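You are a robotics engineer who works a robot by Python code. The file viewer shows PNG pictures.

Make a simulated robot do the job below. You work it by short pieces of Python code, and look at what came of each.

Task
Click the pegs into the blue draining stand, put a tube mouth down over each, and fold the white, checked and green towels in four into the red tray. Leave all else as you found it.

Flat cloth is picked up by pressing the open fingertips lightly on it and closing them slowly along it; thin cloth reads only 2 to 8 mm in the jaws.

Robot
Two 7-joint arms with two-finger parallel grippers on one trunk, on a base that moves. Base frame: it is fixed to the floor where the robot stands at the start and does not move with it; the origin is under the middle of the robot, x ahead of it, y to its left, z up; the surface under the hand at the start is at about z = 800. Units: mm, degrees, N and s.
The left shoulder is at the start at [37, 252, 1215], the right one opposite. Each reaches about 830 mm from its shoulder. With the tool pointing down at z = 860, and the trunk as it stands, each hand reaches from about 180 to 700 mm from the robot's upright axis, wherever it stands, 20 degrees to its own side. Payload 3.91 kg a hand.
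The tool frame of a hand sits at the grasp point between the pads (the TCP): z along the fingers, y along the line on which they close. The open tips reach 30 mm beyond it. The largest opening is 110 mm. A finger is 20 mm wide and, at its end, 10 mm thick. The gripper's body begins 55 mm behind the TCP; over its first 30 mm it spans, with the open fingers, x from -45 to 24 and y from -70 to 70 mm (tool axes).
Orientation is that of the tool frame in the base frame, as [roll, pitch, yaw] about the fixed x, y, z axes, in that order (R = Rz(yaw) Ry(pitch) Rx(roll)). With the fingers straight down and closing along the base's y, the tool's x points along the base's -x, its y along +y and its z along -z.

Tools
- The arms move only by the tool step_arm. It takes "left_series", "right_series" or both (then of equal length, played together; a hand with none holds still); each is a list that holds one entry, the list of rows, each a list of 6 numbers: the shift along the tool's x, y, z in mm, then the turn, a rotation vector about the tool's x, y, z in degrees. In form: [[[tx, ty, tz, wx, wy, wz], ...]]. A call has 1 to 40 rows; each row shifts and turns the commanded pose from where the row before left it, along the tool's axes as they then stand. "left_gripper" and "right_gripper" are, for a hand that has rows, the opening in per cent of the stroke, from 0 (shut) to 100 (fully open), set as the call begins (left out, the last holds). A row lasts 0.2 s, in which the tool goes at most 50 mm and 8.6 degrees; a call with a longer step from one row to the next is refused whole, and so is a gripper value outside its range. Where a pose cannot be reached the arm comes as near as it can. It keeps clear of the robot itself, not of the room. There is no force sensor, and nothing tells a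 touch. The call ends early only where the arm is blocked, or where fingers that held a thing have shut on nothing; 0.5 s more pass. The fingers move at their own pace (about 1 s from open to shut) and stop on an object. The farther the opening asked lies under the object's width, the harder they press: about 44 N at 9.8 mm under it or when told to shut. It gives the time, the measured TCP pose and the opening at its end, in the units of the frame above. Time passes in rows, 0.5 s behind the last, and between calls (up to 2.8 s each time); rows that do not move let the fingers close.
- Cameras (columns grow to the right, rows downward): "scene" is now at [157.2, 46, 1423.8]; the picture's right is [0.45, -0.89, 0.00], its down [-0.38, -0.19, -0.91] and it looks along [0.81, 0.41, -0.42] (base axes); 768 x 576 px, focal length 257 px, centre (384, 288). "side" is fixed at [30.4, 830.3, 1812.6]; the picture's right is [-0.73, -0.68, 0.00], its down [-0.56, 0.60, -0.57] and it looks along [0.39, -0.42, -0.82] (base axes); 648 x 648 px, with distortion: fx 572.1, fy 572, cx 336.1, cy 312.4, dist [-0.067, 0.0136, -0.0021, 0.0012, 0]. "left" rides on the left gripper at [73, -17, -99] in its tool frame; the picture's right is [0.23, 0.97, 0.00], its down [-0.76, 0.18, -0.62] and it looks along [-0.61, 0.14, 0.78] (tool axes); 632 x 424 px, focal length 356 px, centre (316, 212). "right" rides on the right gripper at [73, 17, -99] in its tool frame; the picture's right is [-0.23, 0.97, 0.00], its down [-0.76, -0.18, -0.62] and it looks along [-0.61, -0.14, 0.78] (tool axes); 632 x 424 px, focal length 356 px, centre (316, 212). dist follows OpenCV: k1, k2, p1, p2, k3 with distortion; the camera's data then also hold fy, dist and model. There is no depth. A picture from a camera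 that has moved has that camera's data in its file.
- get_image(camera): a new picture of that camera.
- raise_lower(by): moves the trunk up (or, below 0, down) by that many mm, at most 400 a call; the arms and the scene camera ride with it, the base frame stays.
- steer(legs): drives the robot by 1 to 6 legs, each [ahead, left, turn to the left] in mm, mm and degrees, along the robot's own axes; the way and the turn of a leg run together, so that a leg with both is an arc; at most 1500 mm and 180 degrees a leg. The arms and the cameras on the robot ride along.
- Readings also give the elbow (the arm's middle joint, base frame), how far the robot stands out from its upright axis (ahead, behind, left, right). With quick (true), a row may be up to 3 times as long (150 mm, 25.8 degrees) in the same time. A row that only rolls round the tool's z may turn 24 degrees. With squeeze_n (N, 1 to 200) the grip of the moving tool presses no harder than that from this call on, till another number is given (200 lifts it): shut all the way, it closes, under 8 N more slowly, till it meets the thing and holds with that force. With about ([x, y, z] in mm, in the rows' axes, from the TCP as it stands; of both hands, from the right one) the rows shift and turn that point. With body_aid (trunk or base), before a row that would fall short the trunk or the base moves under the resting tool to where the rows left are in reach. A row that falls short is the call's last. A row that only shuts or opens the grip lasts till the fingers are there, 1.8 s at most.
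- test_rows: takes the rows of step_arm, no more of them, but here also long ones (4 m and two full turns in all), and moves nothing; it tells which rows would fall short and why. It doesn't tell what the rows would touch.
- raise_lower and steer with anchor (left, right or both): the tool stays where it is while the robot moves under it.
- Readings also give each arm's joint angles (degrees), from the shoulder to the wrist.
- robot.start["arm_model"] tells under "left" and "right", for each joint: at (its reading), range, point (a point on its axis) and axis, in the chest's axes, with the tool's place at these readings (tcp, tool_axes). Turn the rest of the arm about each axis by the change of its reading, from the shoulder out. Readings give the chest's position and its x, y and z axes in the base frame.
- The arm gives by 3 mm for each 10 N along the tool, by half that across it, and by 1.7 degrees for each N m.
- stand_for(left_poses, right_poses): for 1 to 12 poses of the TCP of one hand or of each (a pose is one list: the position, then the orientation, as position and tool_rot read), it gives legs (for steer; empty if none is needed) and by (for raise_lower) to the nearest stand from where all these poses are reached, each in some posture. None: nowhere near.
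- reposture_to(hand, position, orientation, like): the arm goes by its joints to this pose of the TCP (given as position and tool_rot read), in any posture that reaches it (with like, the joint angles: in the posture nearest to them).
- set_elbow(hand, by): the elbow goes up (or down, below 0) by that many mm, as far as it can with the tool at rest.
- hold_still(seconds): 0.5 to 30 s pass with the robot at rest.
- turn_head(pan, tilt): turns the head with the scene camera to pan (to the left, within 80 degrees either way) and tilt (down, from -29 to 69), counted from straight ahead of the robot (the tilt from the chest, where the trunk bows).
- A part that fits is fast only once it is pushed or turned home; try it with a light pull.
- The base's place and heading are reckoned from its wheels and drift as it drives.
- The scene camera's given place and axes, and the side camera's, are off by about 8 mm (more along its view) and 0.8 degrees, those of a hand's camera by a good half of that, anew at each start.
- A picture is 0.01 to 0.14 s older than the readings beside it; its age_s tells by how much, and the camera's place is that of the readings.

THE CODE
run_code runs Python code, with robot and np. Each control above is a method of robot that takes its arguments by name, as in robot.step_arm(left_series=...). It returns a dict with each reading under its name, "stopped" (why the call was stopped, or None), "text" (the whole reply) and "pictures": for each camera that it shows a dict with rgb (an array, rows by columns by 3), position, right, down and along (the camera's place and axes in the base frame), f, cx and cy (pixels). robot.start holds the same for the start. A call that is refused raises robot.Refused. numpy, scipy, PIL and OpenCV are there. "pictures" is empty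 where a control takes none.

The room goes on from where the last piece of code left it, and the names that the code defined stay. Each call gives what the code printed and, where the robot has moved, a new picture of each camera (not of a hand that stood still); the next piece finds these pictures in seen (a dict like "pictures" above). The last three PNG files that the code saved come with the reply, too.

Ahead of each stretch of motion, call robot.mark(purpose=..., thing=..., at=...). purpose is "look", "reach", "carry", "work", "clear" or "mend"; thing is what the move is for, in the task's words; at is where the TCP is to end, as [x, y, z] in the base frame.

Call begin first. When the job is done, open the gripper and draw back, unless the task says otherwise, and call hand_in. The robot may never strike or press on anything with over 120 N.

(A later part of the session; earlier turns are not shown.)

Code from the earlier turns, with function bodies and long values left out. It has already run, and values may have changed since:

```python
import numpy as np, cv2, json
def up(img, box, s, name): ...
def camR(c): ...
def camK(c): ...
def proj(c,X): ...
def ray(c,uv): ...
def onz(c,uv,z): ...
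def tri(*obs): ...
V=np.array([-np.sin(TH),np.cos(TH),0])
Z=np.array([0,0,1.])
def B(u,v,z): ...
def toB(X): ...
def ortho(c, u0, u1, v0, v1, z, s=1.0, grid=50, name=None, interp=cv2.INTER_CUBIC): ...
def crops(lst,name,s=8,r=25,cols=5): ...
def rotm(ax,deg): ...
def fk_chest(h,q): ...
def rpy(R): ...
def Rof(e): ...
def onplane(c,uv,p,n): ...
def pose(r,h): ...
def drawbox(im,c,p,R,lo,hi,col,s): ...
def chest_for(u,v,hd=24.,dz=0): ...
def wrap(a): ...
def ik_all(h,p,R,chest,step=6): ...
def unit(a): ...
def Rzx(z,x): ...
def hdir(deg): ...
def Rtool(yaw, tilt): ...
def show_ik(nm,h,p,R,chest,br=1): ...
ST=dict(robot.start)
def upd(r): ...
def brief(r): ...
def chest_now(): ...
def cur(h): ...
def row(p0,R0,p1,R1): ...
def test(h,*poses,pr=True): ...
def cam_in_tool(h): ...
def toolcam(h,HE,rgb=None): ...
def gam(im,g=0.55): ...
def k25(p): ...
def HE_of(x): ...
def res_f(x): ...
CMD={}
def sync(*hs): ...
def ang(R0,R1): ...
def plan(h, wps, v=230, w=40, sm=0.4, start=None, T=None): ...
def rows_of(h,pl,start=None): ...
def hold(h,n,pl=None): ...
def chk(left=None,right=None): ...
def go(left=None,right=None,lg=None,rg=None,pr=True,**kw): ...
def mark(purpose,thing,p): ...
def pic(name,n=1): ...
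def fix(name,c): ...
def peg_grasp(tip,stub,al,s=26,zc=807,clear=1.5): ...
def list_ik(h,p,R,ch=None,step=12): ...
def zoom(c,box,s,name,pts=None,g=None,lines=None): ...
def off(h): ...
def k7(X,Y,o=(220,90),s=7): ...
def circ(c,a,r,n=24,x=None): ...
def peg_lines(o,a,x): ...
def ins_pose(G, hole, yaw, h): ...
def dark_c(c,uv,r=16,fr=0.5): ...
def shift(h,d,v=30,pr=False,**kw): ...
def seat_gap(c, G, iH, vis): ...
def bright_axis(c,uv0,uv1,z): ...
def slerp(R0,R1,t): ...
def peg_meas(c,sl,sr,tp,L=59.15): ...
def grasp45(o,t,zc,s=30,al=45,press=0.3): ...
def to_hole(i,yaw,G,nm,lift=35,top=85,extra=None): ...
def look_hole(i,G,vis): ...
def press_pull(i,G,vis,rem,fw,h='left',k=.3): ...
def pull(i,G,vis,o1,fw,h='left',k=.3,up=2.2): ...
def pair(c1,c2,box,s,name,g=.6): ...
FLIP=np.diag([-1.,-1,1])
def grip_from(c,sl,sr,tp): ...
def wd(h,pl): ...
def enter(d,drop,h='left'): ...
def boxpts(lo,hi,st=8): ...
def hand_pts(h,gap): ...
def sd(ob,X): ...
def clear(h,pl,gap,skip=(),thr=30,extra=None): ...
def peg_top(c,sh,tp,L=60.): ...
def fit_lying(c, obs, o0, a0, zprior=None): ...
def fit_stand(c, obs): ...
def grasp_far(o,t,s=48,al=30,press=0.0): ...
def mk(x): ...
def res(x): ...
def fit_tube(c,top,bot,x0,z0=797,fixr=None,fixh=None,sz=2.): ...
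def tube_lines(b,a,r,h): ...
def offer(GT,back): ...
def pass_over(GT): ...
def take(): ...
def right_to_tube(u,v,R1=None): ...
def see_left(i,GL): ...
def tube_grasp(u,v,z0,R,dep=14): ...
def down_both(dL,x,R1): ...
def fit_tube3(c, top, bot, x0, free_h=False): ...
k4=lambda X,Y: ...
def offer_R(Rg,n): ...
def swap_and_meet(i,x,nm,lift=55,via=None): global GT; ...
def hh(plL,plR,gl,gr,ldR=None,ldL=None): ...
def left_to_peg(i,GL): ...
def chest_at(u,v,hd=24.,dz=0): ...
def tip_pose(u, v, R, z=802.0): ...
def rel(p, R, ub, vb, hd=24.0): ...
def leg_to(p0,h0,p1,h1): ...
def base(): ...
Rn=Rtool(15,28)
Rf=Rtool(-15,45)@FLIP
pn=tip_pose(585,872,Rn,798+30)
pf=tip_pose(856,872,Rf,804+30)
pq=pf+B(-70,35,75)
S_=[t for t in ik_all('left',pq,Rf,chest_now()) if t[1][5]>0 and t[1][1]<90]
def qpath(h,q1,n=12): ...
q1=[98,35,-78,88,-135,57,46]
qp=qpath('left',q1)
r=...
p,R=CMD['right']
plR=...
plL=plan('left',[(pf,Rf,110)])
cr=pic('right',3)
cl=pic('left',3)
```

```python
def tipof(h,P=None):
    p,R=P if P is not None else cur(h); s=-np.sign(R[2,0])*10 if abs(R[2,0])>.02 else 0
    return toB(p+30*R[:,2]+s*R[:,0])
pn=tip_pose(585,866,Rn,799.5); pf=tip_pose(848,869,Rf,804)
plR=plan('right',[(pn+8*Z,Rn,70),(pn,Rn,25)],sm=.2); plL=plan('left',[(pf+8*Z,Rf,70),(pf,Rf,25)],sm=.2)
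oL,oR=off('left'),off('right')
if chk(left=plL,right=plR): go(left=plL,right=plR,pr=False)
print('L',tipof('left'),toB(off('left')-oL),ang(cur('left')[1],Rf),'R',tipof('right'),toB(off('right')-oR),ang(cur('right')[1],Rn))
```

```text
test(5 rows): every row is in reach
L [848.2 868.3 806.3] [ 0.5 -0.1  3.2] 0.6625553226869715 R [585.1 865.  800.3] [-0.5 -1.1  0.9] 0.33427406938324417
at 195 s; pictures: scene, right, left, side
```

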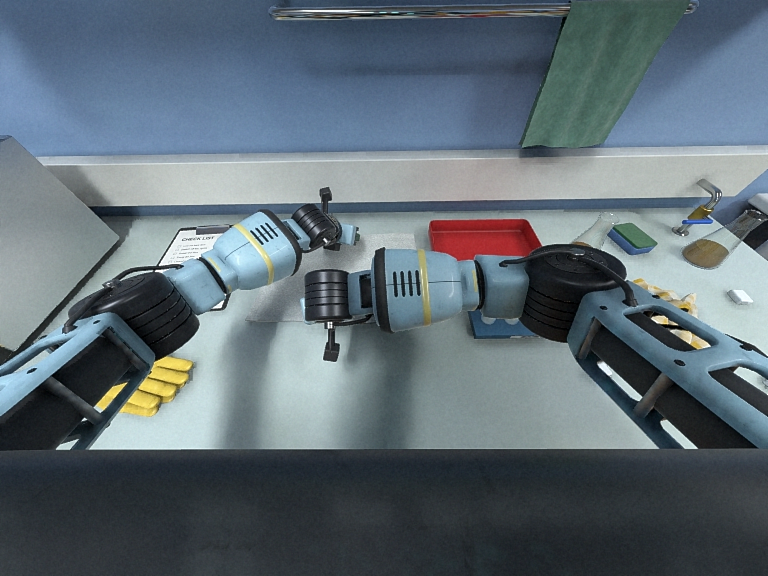

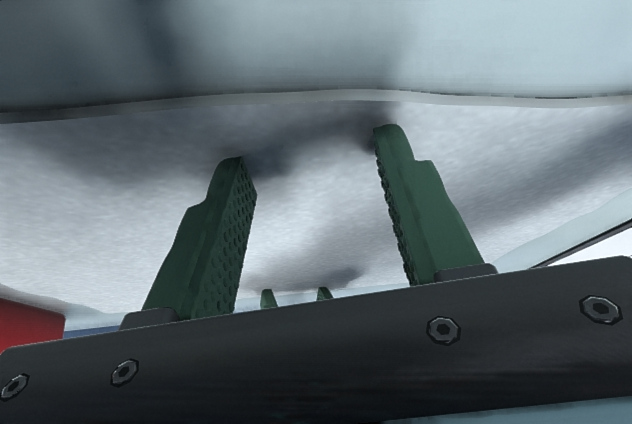

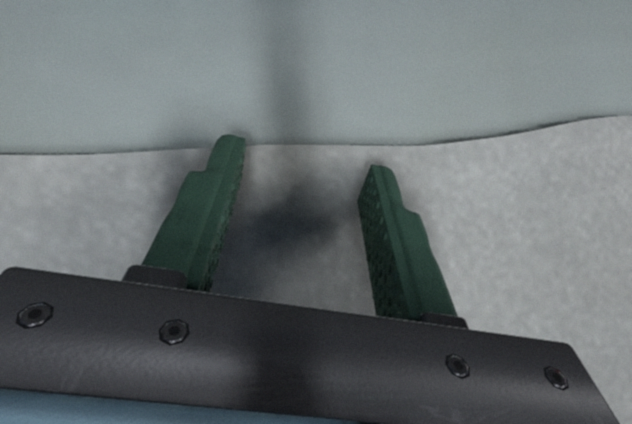

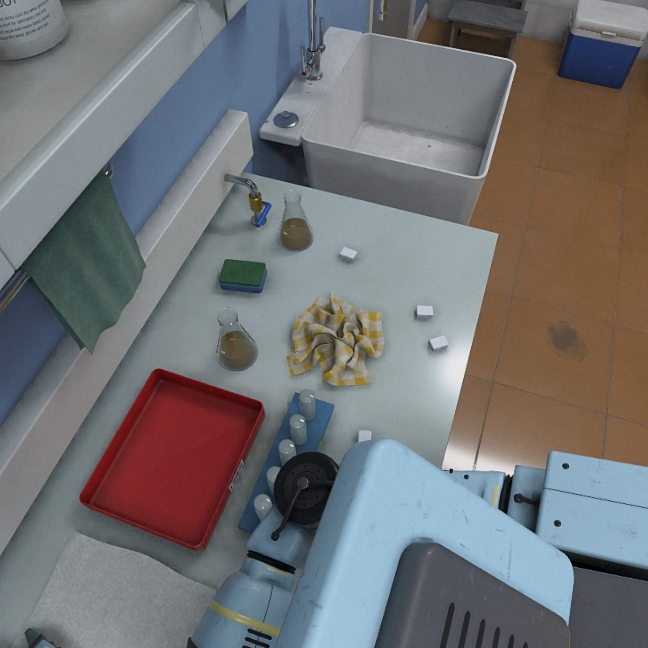

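```python
p,R=CMD['right']; mark('work','white towel',p)
go(left=hold('left',1),right=[(p-1.5*Z,R)],lg=0,rg=0,squeeze_n=25,pr=False)
print(ST['time_s'],ST['left_finger_gap'],ST['right_finger_gap'],tipof('left'),tipof('right'),toB(off('left')),toB(off('right')))
```

```text
197.2 5.6 4.7 [847.  868.  806.6] [585.  865.6 800.2] [-1.  -0.8  2.6] [-0.1 -0.6  2.1]
at 197 s; pictures: scene, right, left, side
```

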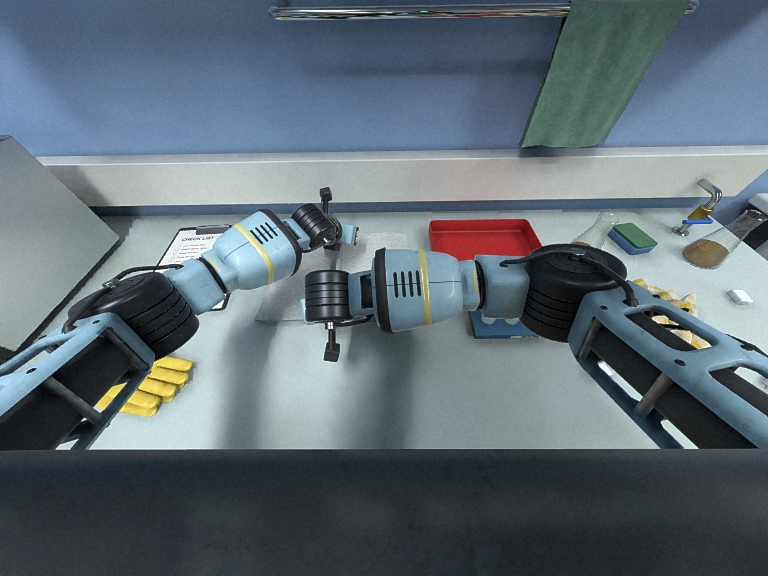

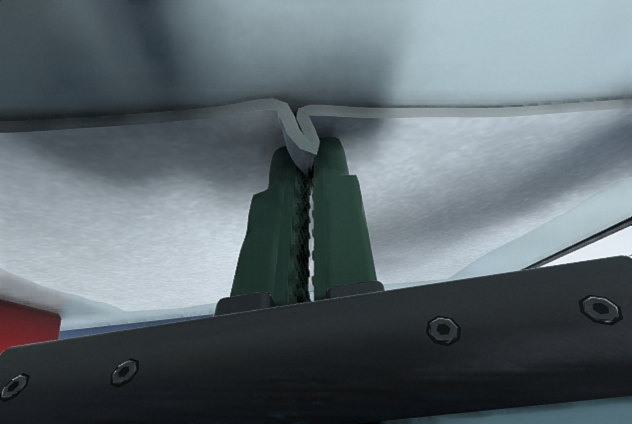

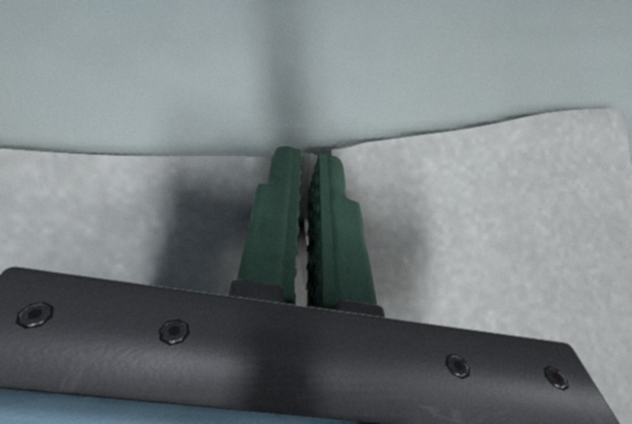

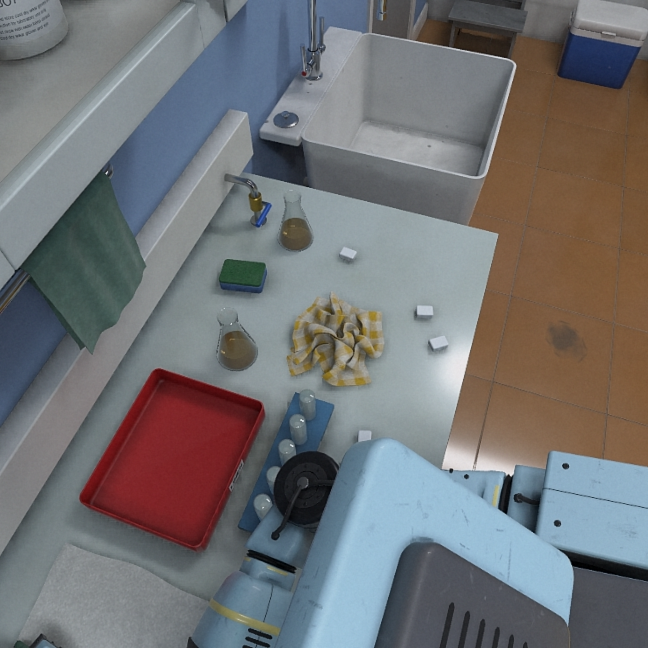

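```python
def both(ds,v=150,sm=.4,start=None):
    # rigid pair move by offsets (du,dv,dz[,speed]) from the commanded poses
    out=[]
    for h in ('left','right'):
        p,R=(start or CMD)[h]
        out.append(plan(h,[(p+B(*d[:3]),R,d[3] if len(d)>3 else v) for d in ds],sm=sm,start=(start or CMD)[h]))
    return out
W0=dict(CMD)
up_=[(0,0,25,70),(-20,0,110),(-110,10,208)]
dn=[(-110,-20,196),(-110,-110,125),(-110,-195,30),(-110,-205,8,60)]
a,b=both(up_+dn); clear('left',a,6,thr=25); clear('right',b,6,thr=25); print(min(hh(a,b,6,6))); ok=chk(left=a,right=b)
if ok:
    a,b=both(up_); mark('work','white towel',b[-1][0]); go(left=a,right=b)
```

```text
clear left {('bench', 'fing'): (7, 0), ('tray', 'fing'): (17, 22), ('tray', 'body'): (19, 22)}
clear right {('bench', 'fing'): (1, 0)}
81
test(23 rows): every row is in reach
t=200.0 stopped=None
 left: uvz=[ 723.4  882.7 1039.7] gap=5.6 q=[104, 36, -71, 101, -130, 74, 50] elb=[ 436. 1174. 1104.]
 right: uvz=[ 470.   873.4 1037.9] gap=4.7 q=[119, -5, -83, 108, -112, 98, -86] elb=[ 474.  556. 1176.]
   left meas-cmd [-1.   0.  -0.6] ang 0.31
   right meas-cmd [ 0.  -1.3  0.7] ang 0.28
at 200 s; pictures: scene, right, left, side
```

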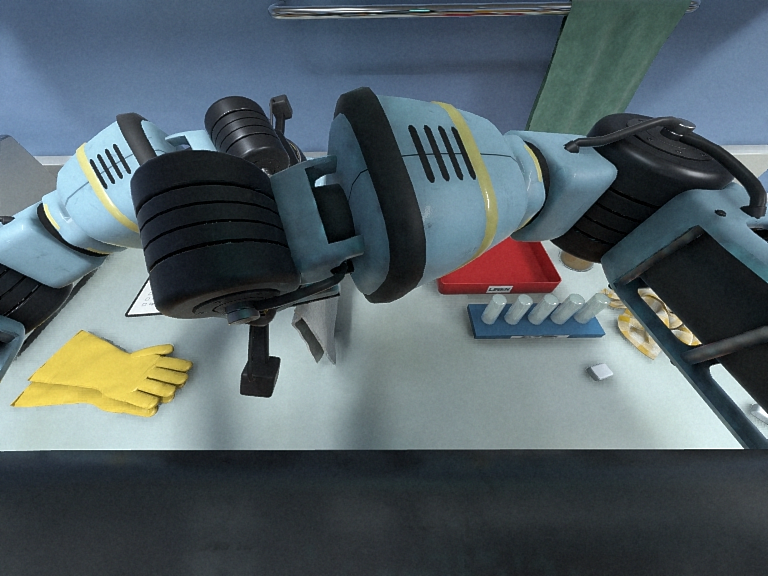

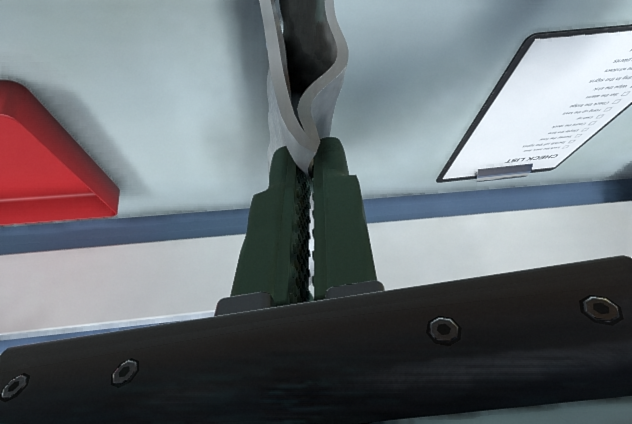

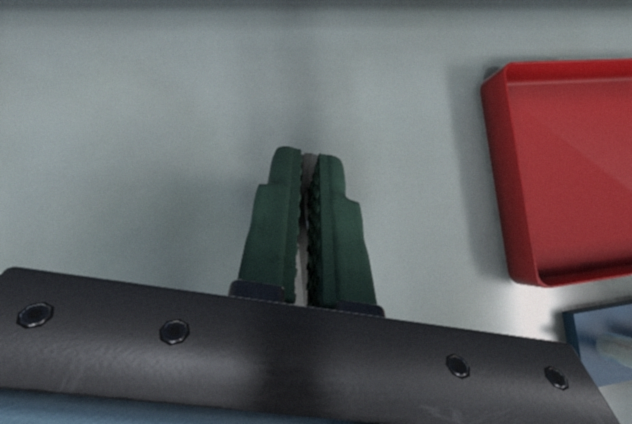

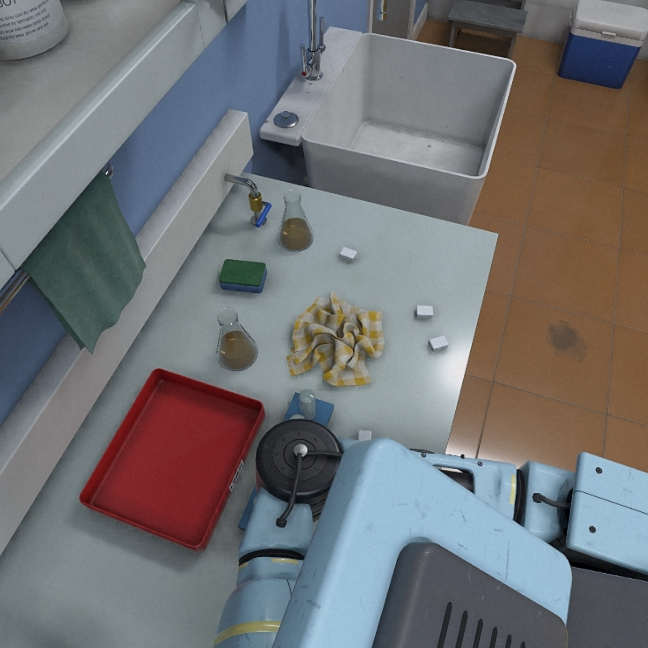

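```python
a,b=both([(0,-4,-14,90),(0,-30,-30),(0,-115,-98),(0,-198,-178),(0,-214,-194,60)],v=130)
mark('work','white towel',b[-1][0])
if chk(left=a,right=b): go(left=a,right=b)
print(tipof('left'),tipof('right'))
```

```text
test(15 rows): every row is in reach
t=204.7 stopped=None
 left: uvz=[722.4 668.8 845.3] gap=5.6 q=[90, 0, -84, 68, -155, 62, 64] elb=[ 453.  976. 1013.]
 right: uvz=[470.5 659.4 843.4] gap=4.7 q=[103, 34, -108, 134, -144, 80, -87] elb=[ 426.  337. 1078.]
   left meas-cmd [-2.   0.1 -1. ] ang 0.37
   right meas-cmd [ 0.6 -1.2  0.2] ang 0.26
[736.  665.3 817. ] [475.5 660.9 812.2]
at 205 s; pictures: scene, right, left, side
```

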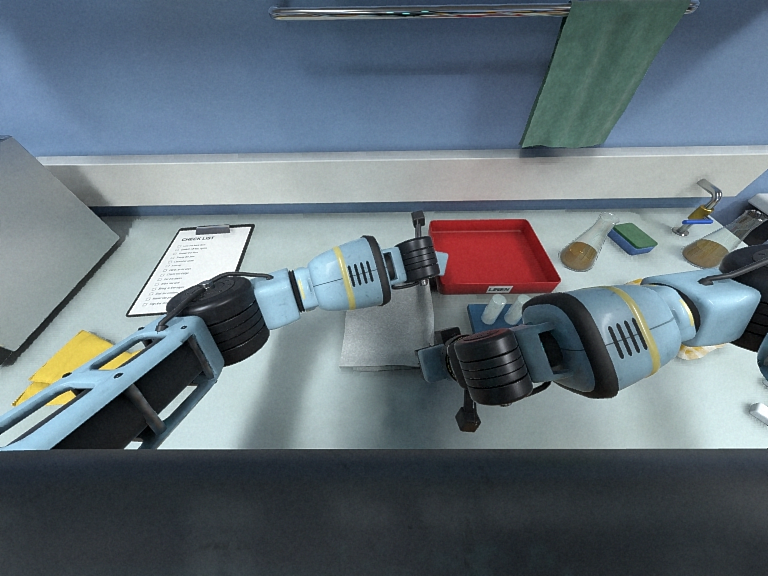

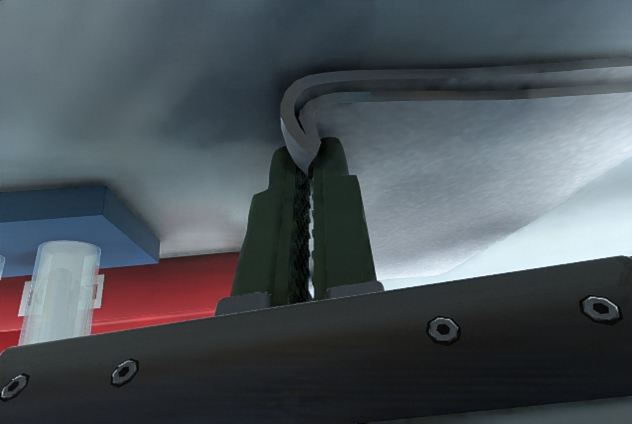

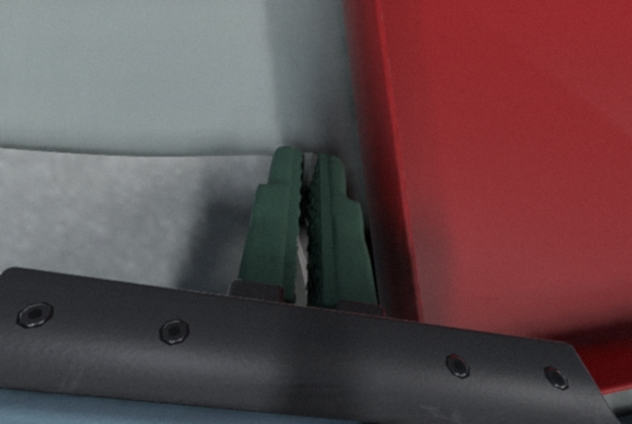

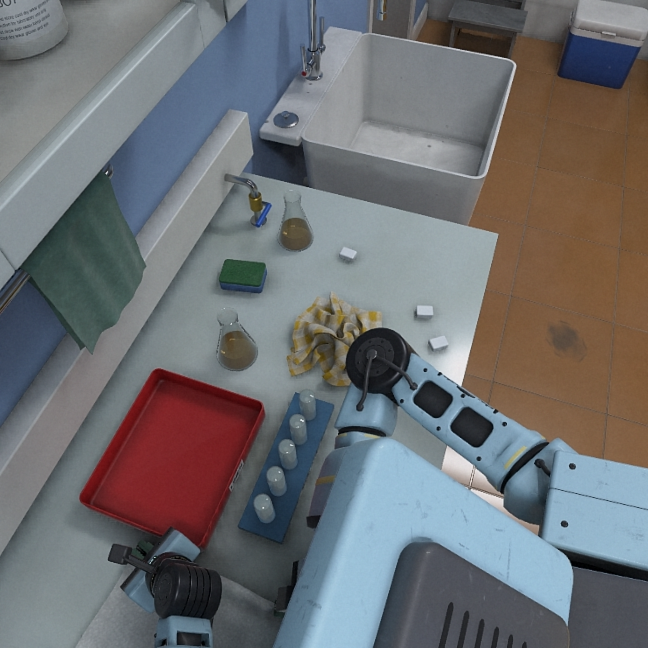

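```python
RL2=Rtool(-90,25)@FLIP; RR2=Rtool(90,25)@FLIP
pL2=tip_pose(607,832,RL2,803+60); pR2=tip_pose(607,667,RR2,798+60)
pl_,Rl_=CMD['left']; pr_,Rr_=CMD['right']
a=plan('left',[(pl_+B(0,-2,45),Rl_,110),(pL2+B(50,-10,25),slerp(Rl_,RL2,.7)),(pL2,RL2)],w=42)
b=plan('right',[(pr_+B(0,-4,45),Rr_,110),(pR2+B(-60,0,35),slerp(Rr_,RR2,.6)),(pR2,RR2)],w=42)
clear('left',a,50,thr=25); clear('left',a[:4],30,thr=25); clear('right',b,50,thr=25); print(hh(a,b,50,50))
if chk(left=a,right=b):
    mark('clear','white towel',pr_+45*Z); go(left=hold('left',1),right=hold('right',1),lg=30,rg=36,pr=False); print(ST['left_finger_gap'],ST['right_finger_gap'])
    mark('reach','white towel',pR2-55*Z); go(left=a,right=b)
cs=pic('scene',4); ortho(cs,400,820,560,950,805,2,name='a.png'); cr=pic('right',3); ortho(cr,400,820,560,950,803,2,name='b.png'); cl=pic('left',3); ortho(cl,400,820,560,950,808,2,name='c.png'); pass
```

```text
clear left {('tray', 'fing'): (-1, 0), ('bench', 'fing'): (23, 0)}
clear left {('tray', 'fing'): (9, 0), ('bench', 'fing'): (23, 0)}
clear right {('bench', 'fing'): (17, 0)}
[81, 81, 79, 77, 84, 84, 86, 91, 101, 107, 112, 94, 81, 58, 49, 55, 61, 63]
test(18 rows): every row is in reach
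29.8 35.6
t=209.3 stopped=None
 left: uvz=[606.8 836.7 893.9] gap=29.8 q=[100, 35, -83, 96, -90, 68, -32] elb=[ 432. 1170. 1078.]
 right: uvz=[606.9 662.7 889.6] gap=35.6 q=[95, 34, -77, 95, -93, 72, -34] elb=[ 418.  338. 1056.]
   left meas-cmd [-0.2  1.1 -0.5] ang 0.28
   right meas-cmd [-0.1 -0.6  0.2] ang 0.27
at 209 s; pictures: scene, right, left, side, a.png, b.png, c.png
```

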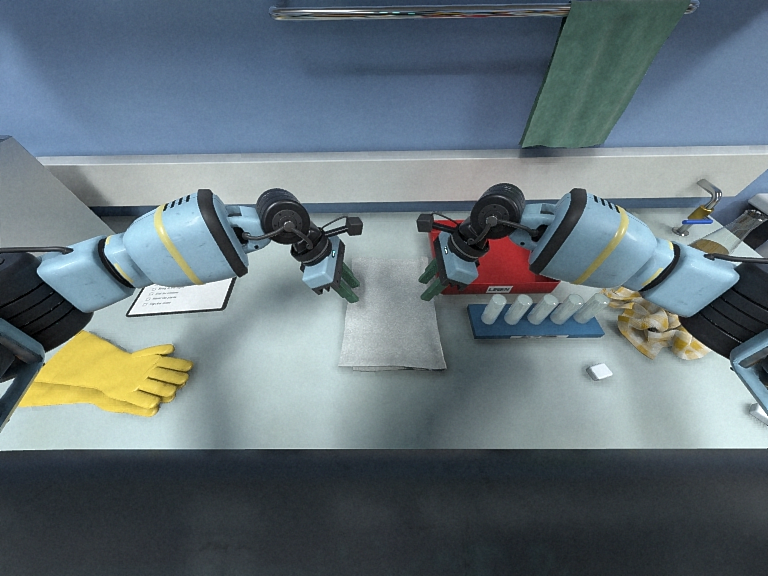

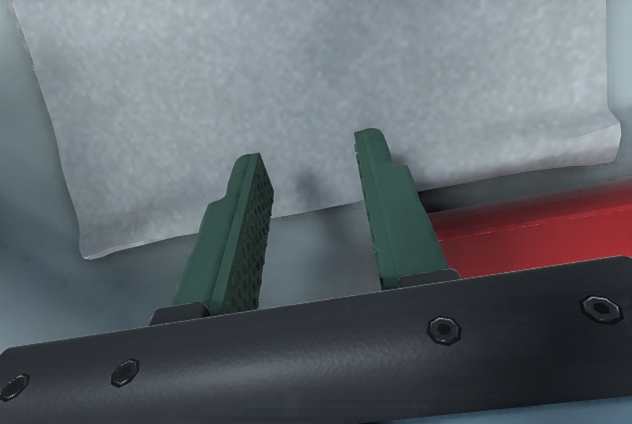

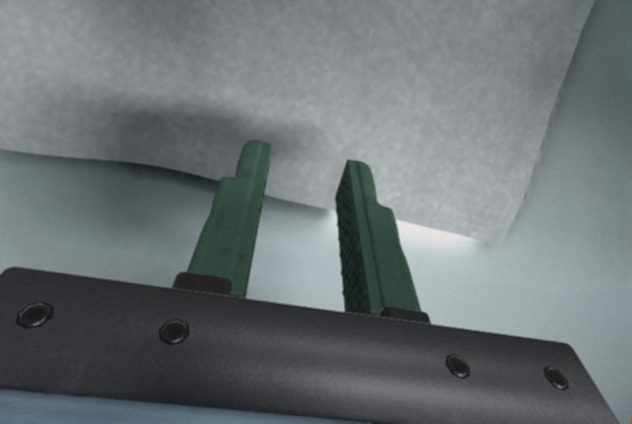

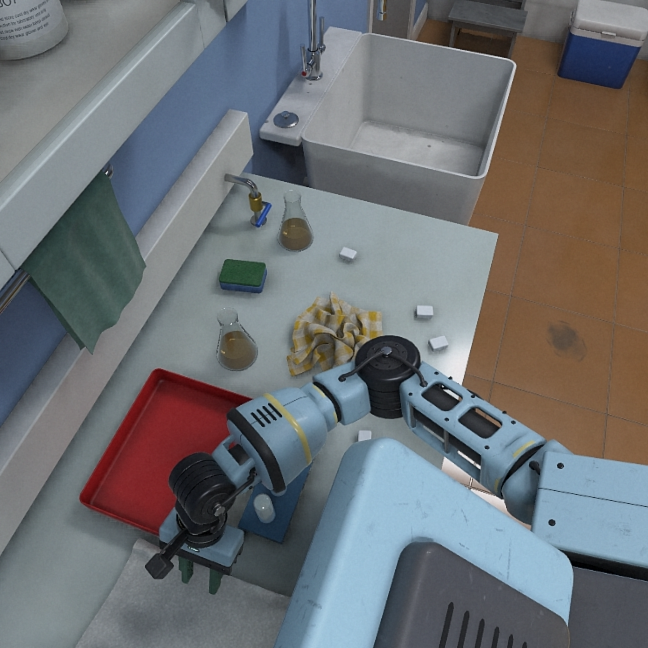

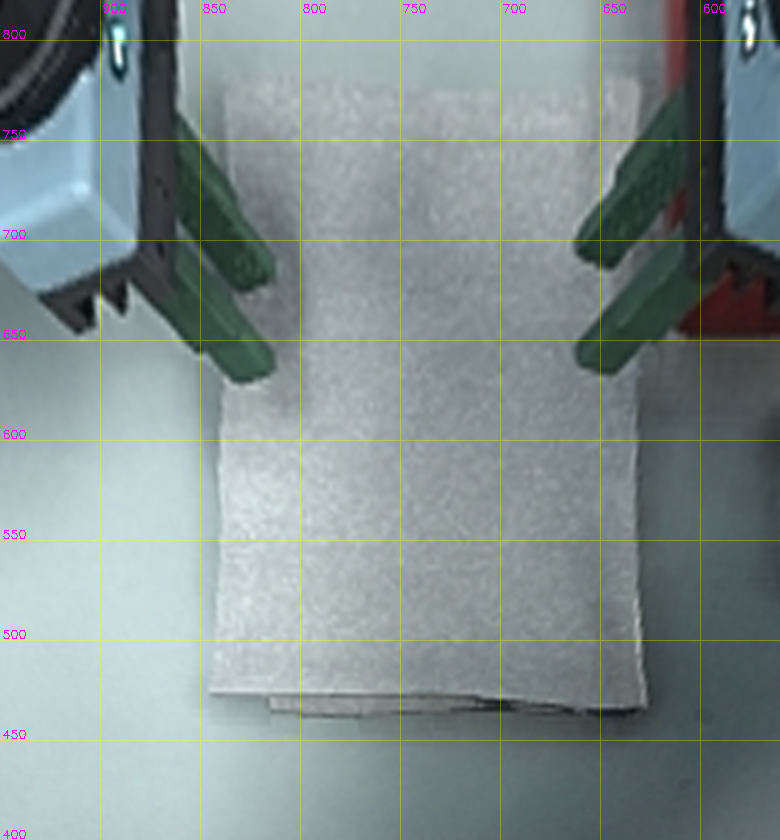

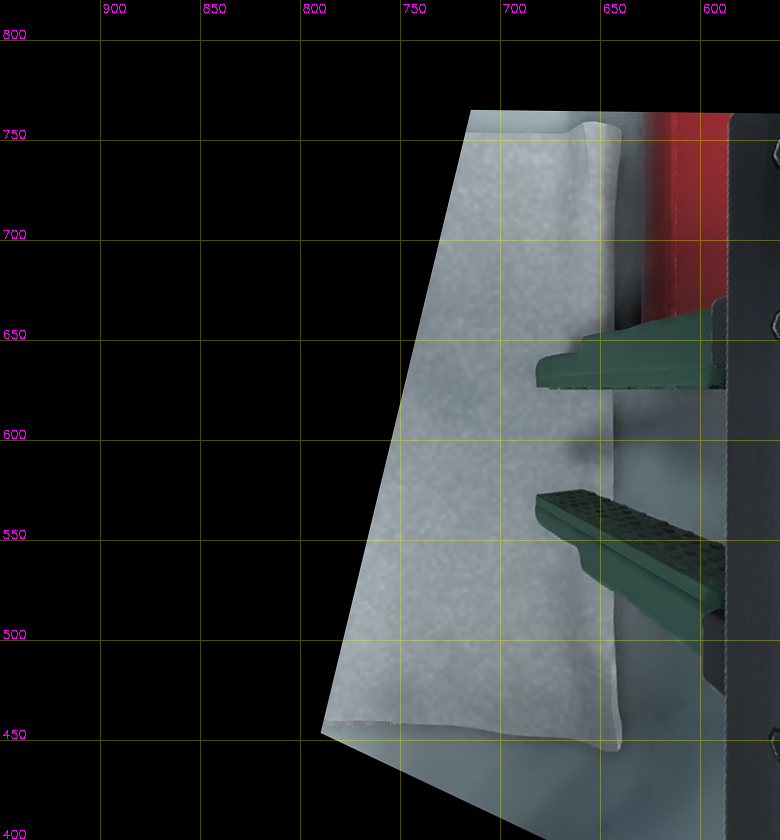

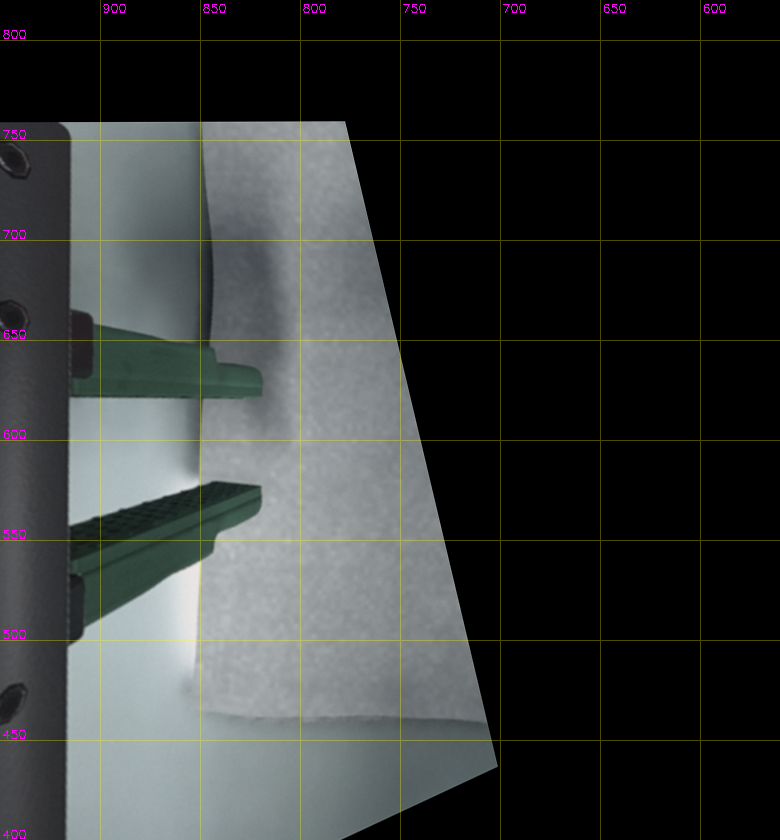

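```python
cs=pic('scene',8); zoom(cs,(330,345,455,385),8,'a.png')
cl=pic('left',8); zoom(cl,(400,60,632,270),4,'b.png',g=1.3)
cr=pic('right',6); zoom(cr,(0,0,200,280),3.5,'c.png',g=1.2); pass
```

```text
at 209 s; pictures: a.png, b.png, c.png
```

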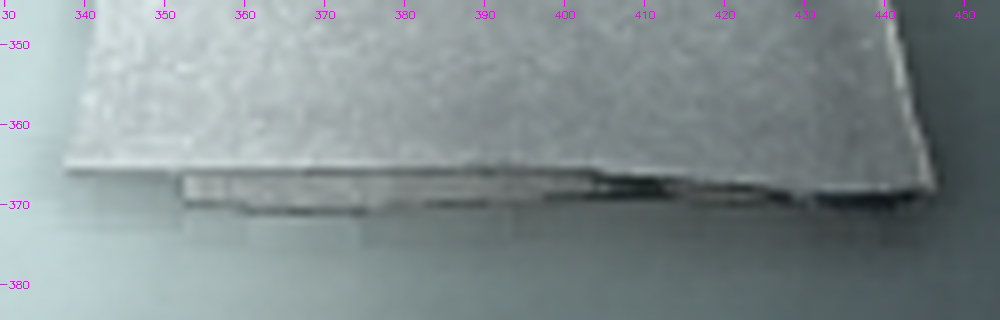

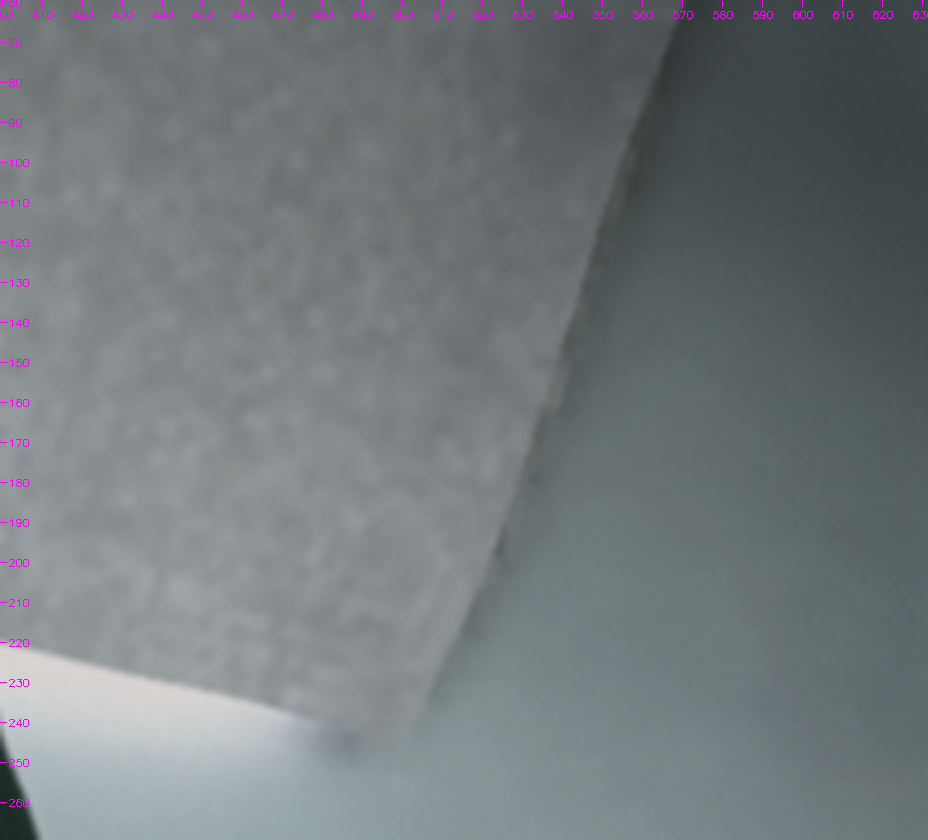

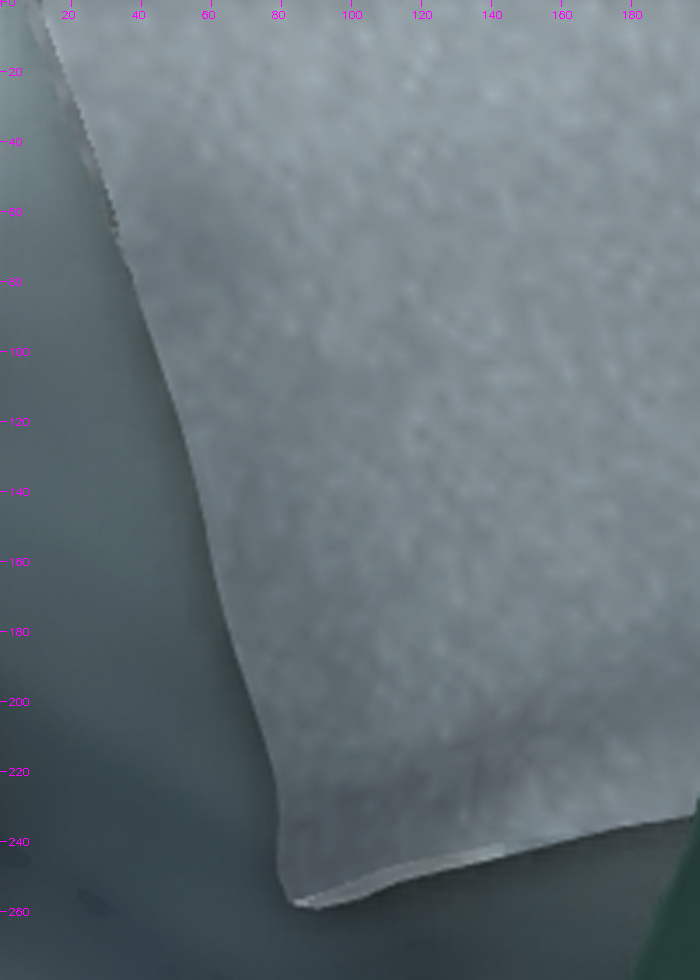

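```python
pL=tip_pose(614,806,RL2,806); pR=tip_pose(610,668,RR2,801)
a=plan('left',[(pL+9*Z,RL2,100),(pL,RL2,25)],sm=.2); b=plan('right',[(pR+9*Z,RR2,100),(pR,RR2,25)],sm=.2)
print(hh(a,b,56,56)); clear('right',b,56,thr=25)
oL,oR=off('left'),off('right'); mark('reach','white towel',pR)
if chk(left=a,right=b): go(left=a,right=b,lg=56,rg=56,pr=False)
print('L',tipof('left'),toB(off('left')-oL),'R',tipof('right'),toB(off('right')-oR),ST['left_finger_gap'],ST['right_finger_gap'])
```

```text
[59, 50, 41, 37, 37, 37]
clear right {('tray', 'fing'): (18, 5), ('bench', 'fing'): (0, 5), ('tray', 'body'): (25, 5)}
test(6 rows): every row is in reach
L [613.4 807.1 808.6] [-0.4 -0.   3.1] R [610.1 666.9 802.8] [ 0.  -0.4  1.6] 55.5 55.5
at 211 s; pictures: scene, right, left, side
```

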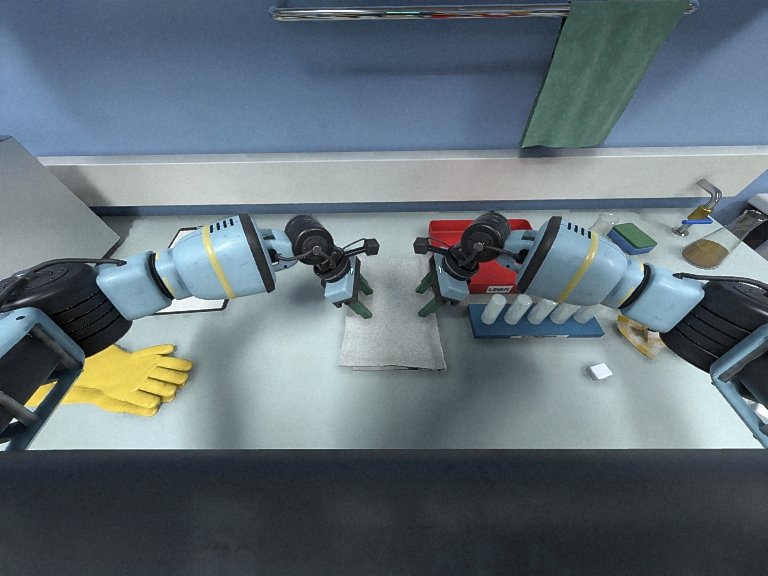

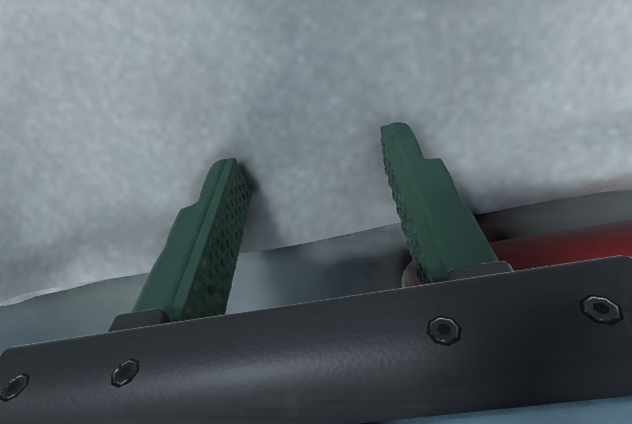

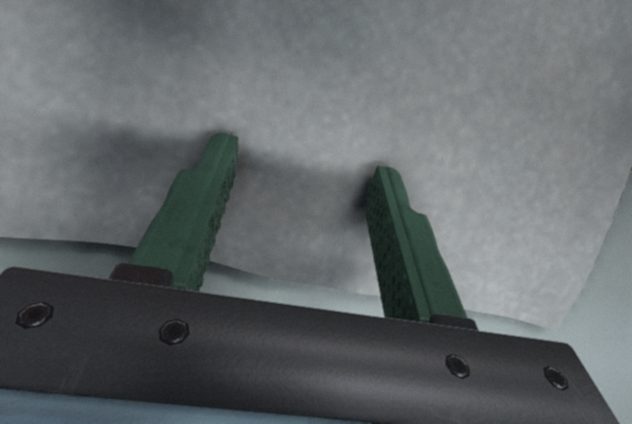

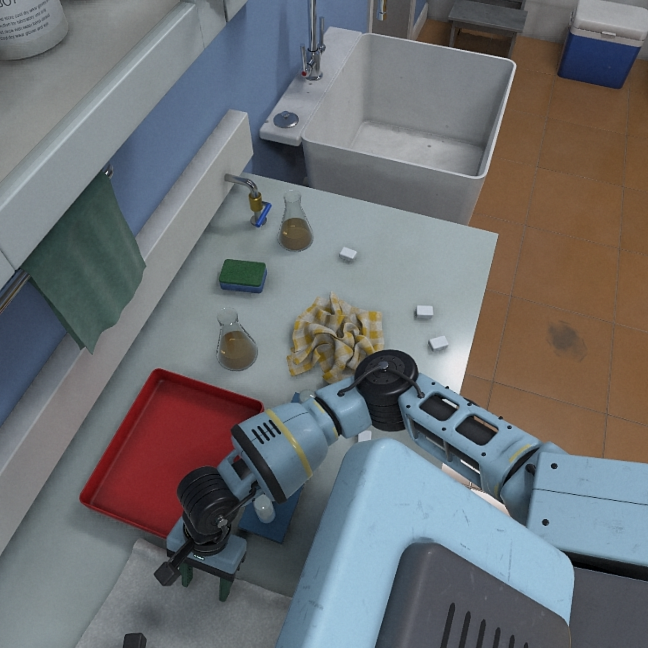

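```python
p,R=CMD['right']; mark('work','white towel',p)
go(left=hold('left',1),right=[(p-1.*Z,R)],lg=0,rg=0,squeeze_n=25,pr=False)
print(ST['time_s'],ST['left_finger_gap'],ST['right_finger_gap'],tipof('left'),tipof('right'),toB(off('left')),toB(off('right')))
cs=pic('scene',6); zoom(cs,(320,240,465,385),6,'a.png'); pass
```

```text
213.7 9.0 9.0 [613.5 806.6 808.6] [610.1 667.5 802.5] [-0.6  0.6  2.6] [ 0.1 -0.7  2.5]
at 214 s; pictures: scene, right, left, side, a.png
```

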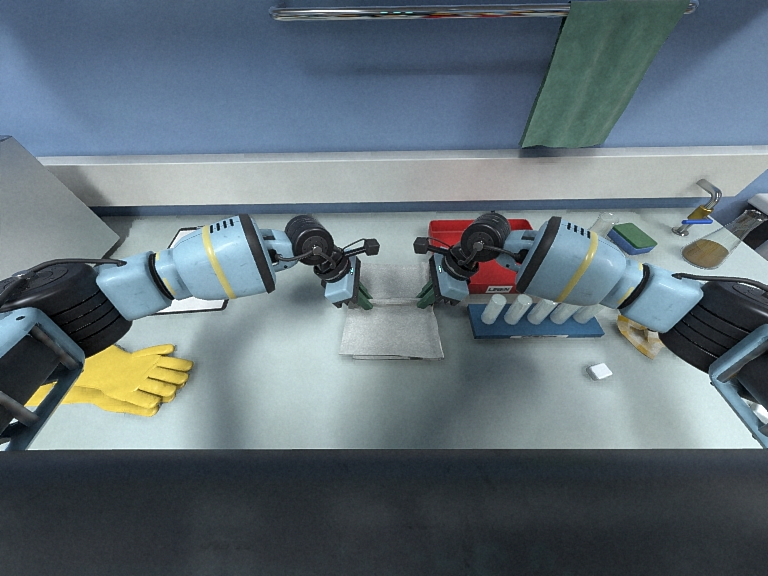

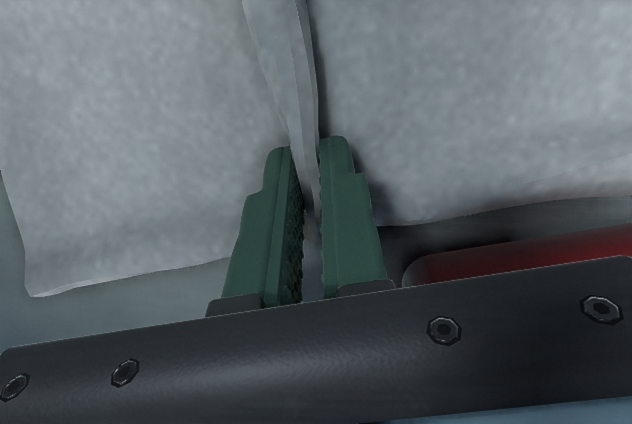

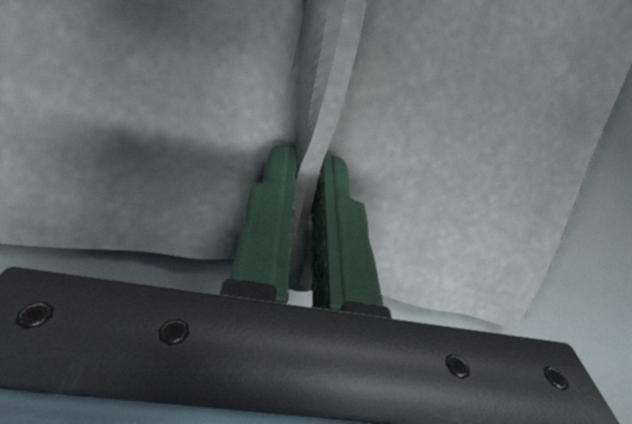

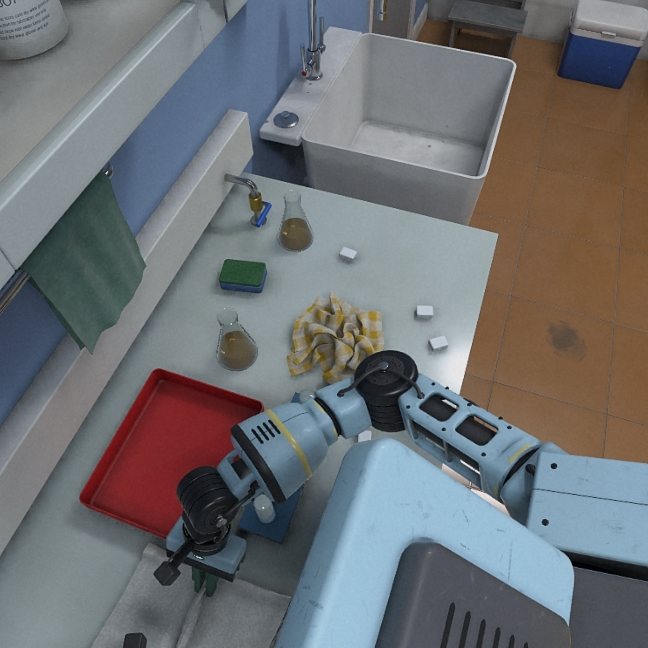

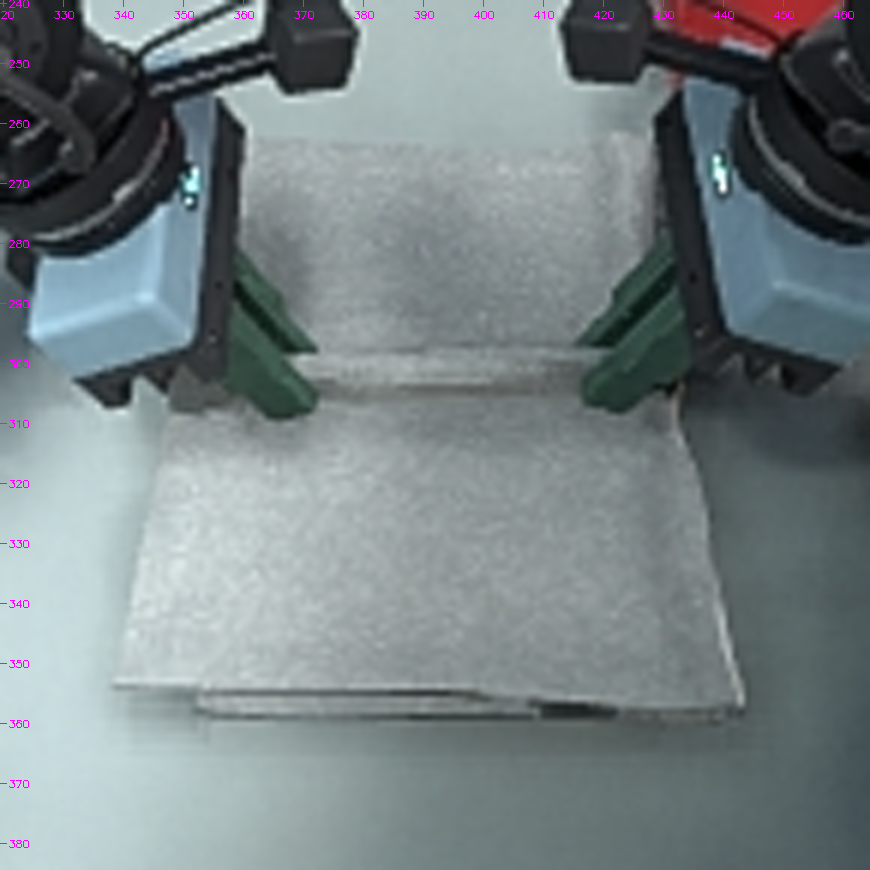

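```python
def pitched(R,a): return rotm(V,-a)@R     # fingers lean a degrees toward +u
def grip_pt(h,P=None):
    p,R=P if P is not None else CMD[h]; return p+30*R[:,2]
def pair_poses(vL,vR,u,z,a,RL,RR,dzR=-5.5,duR=-3):
    out=[]
    for v_,R0,dz,du in ((vL,RL,0,0),(vR,RR,dzR,duR)):
        R=pitched(R0,a); out.append((B(u+du,v_,z+dz)-30*R[:,2],R))
    return out
def pair_plan(wps,vL,vR,RL,RR,v=150,sm=.4,w=35,start=None):
    # wps: (u,dv,z,lean[,speed]) of the fingertips' middle
    L=[];Rr=[]
    for wp in wps:
        (p1,R1),(p2,R2)=pair_poses(vL+wp[1],vR+wp[1],wp[0],wp[2],wp[3],RL,RR); s=wp[4] if len(wp)>4 else v
        L.append((p1,R1,s,w)); Rr.append((p2,R2,s,w))
    st=start or CMD
    a=plan('left',L,sm=sm,start=st['left']); b=plan('right',Rr,sm=sm,start=st['right']); n=max(len(a),len(b))
    return plan('left',L,sm=sm,start=st['left'],T=n),plan('right',Rr,sm=sm,start=st['right'],T=n)
gL,gR=toB(grip_pt('left')),toB(grip_pt('right')); print(gL,gR,toB(pitched(RL2,30)[:,2]))
ch=chest_at(87,490)
for u_,z_,a_ in [(858,985,40),(858,985,48),(800,890,32),(712,826,15)]:
    P=pair_poses(gL[1]-264,gR[1]-264,u_,z_,a_,RL2,RR2)
    for h,pp in zip(('left','right'),P): show_ik(str((u_,z_,a_)),h,pp[0],pp[1],ch); clear(h,[pp],30 if a_==15 else 9,thr=30)
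a,b=pair_plan([(614,0,835,0,70),(625,0,930,5),(720,0,1025,22)],gL[1],gR[1],RL2,RR2); print(hh(a,b,9,9))
mark('carry','white towel',b[-1][0])
if chk(left=a,right=b): go(left=a,right=b)
```

```text
[614.  796.9 810.2] [610.  677.1 804.2] [ 0.5 -0.4 -0.8]
(858, 985, 40) left n 25 marg 39 [115.  16. -91.  56. -95.  42. -56.] elb [ 477.  803. 1147.] d 593 elb z 1021..1246
clear left {}
(858, 985, 40) right n 25 marg 43 [113.  20. -88.  59. -96.  43. -59.] elb [ 469.  151. 1138.] d 586 elb z 1010..1246
clear right {('green', 'fing'): (29, 0), ('green', 'body'): (18, 0)}
(858, 985, 48) left n 25 marg 42 [ 113.   19.  -92.   64. -109.   36.  -46.] elb [ 473.  822. 1138.] d 574 elb z 990..1253
clear left {}
(858, 985, 48) right n 25 marg 46 [ 111.   23.  -89.   67. -108.   36.  -50.] elb [ 463.  132. 1127.] d 567 elb z 981..1251
clear right {}
(800, 890, 32) left n 25 marg 44 [ 104.   21.  -87.   67. -105.   45.  -48.] elb [ 465.  830. 1091.] d 566 elb z 953..1227
clear left {}
(800, 890, 32) right n 25 marg 48 [ 105.   25.  -90.   70. -101.   43.  -50.] elb [ 456.  125. 1095.] d 559 elb z 945..1223
clear right {}
(712, 826, 15) left n 25 marg 47 [100.  24. -88.  76. -98.  54. -42.] elb [ 454.  850. 1067.] d 542 elb z 914..1208
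clear left {('tray', 'fing'): (-21, 0), ('bench', 'fing'): (14, 0)}
(712, 826, 15) right n 25 marg 51 [100.  28. -91.  78. -95.  52. -46.] elb [ 443.  106. 1073.] d 536 elb z 907..1214
clear right {('tray', 'fing'): (-21, 0), ('bench', 'fing'): (9, 0), ('tray', 'body'): (28, 0)}
[37, 37, 37, 37, 37, 37, 37, 37, 37, 37, 37, 37]
test(12 rows): every row is in reach
t=216.6 stopped=None
 left: uvz=[ 709.7  809.8 1049.6] gap=8.7 q=[115, 27, -79, 85, -95, 69, -37] elb=[ 462. 1130. 1152.]
 right: uvz=[ 706.7  663.6 1044.9] gap=8.4 q=[109, 30, -71, 87, -98, 72, -40] elb=[ 446.  359. 1127.]
   left meas-cmd [-0.1  0.2 -0.6] ang 0.61
   right meas-cmd [-0.1 -0.8  0.2] ang 0.31
at 217 s; pictures: scene, right, left, side
```

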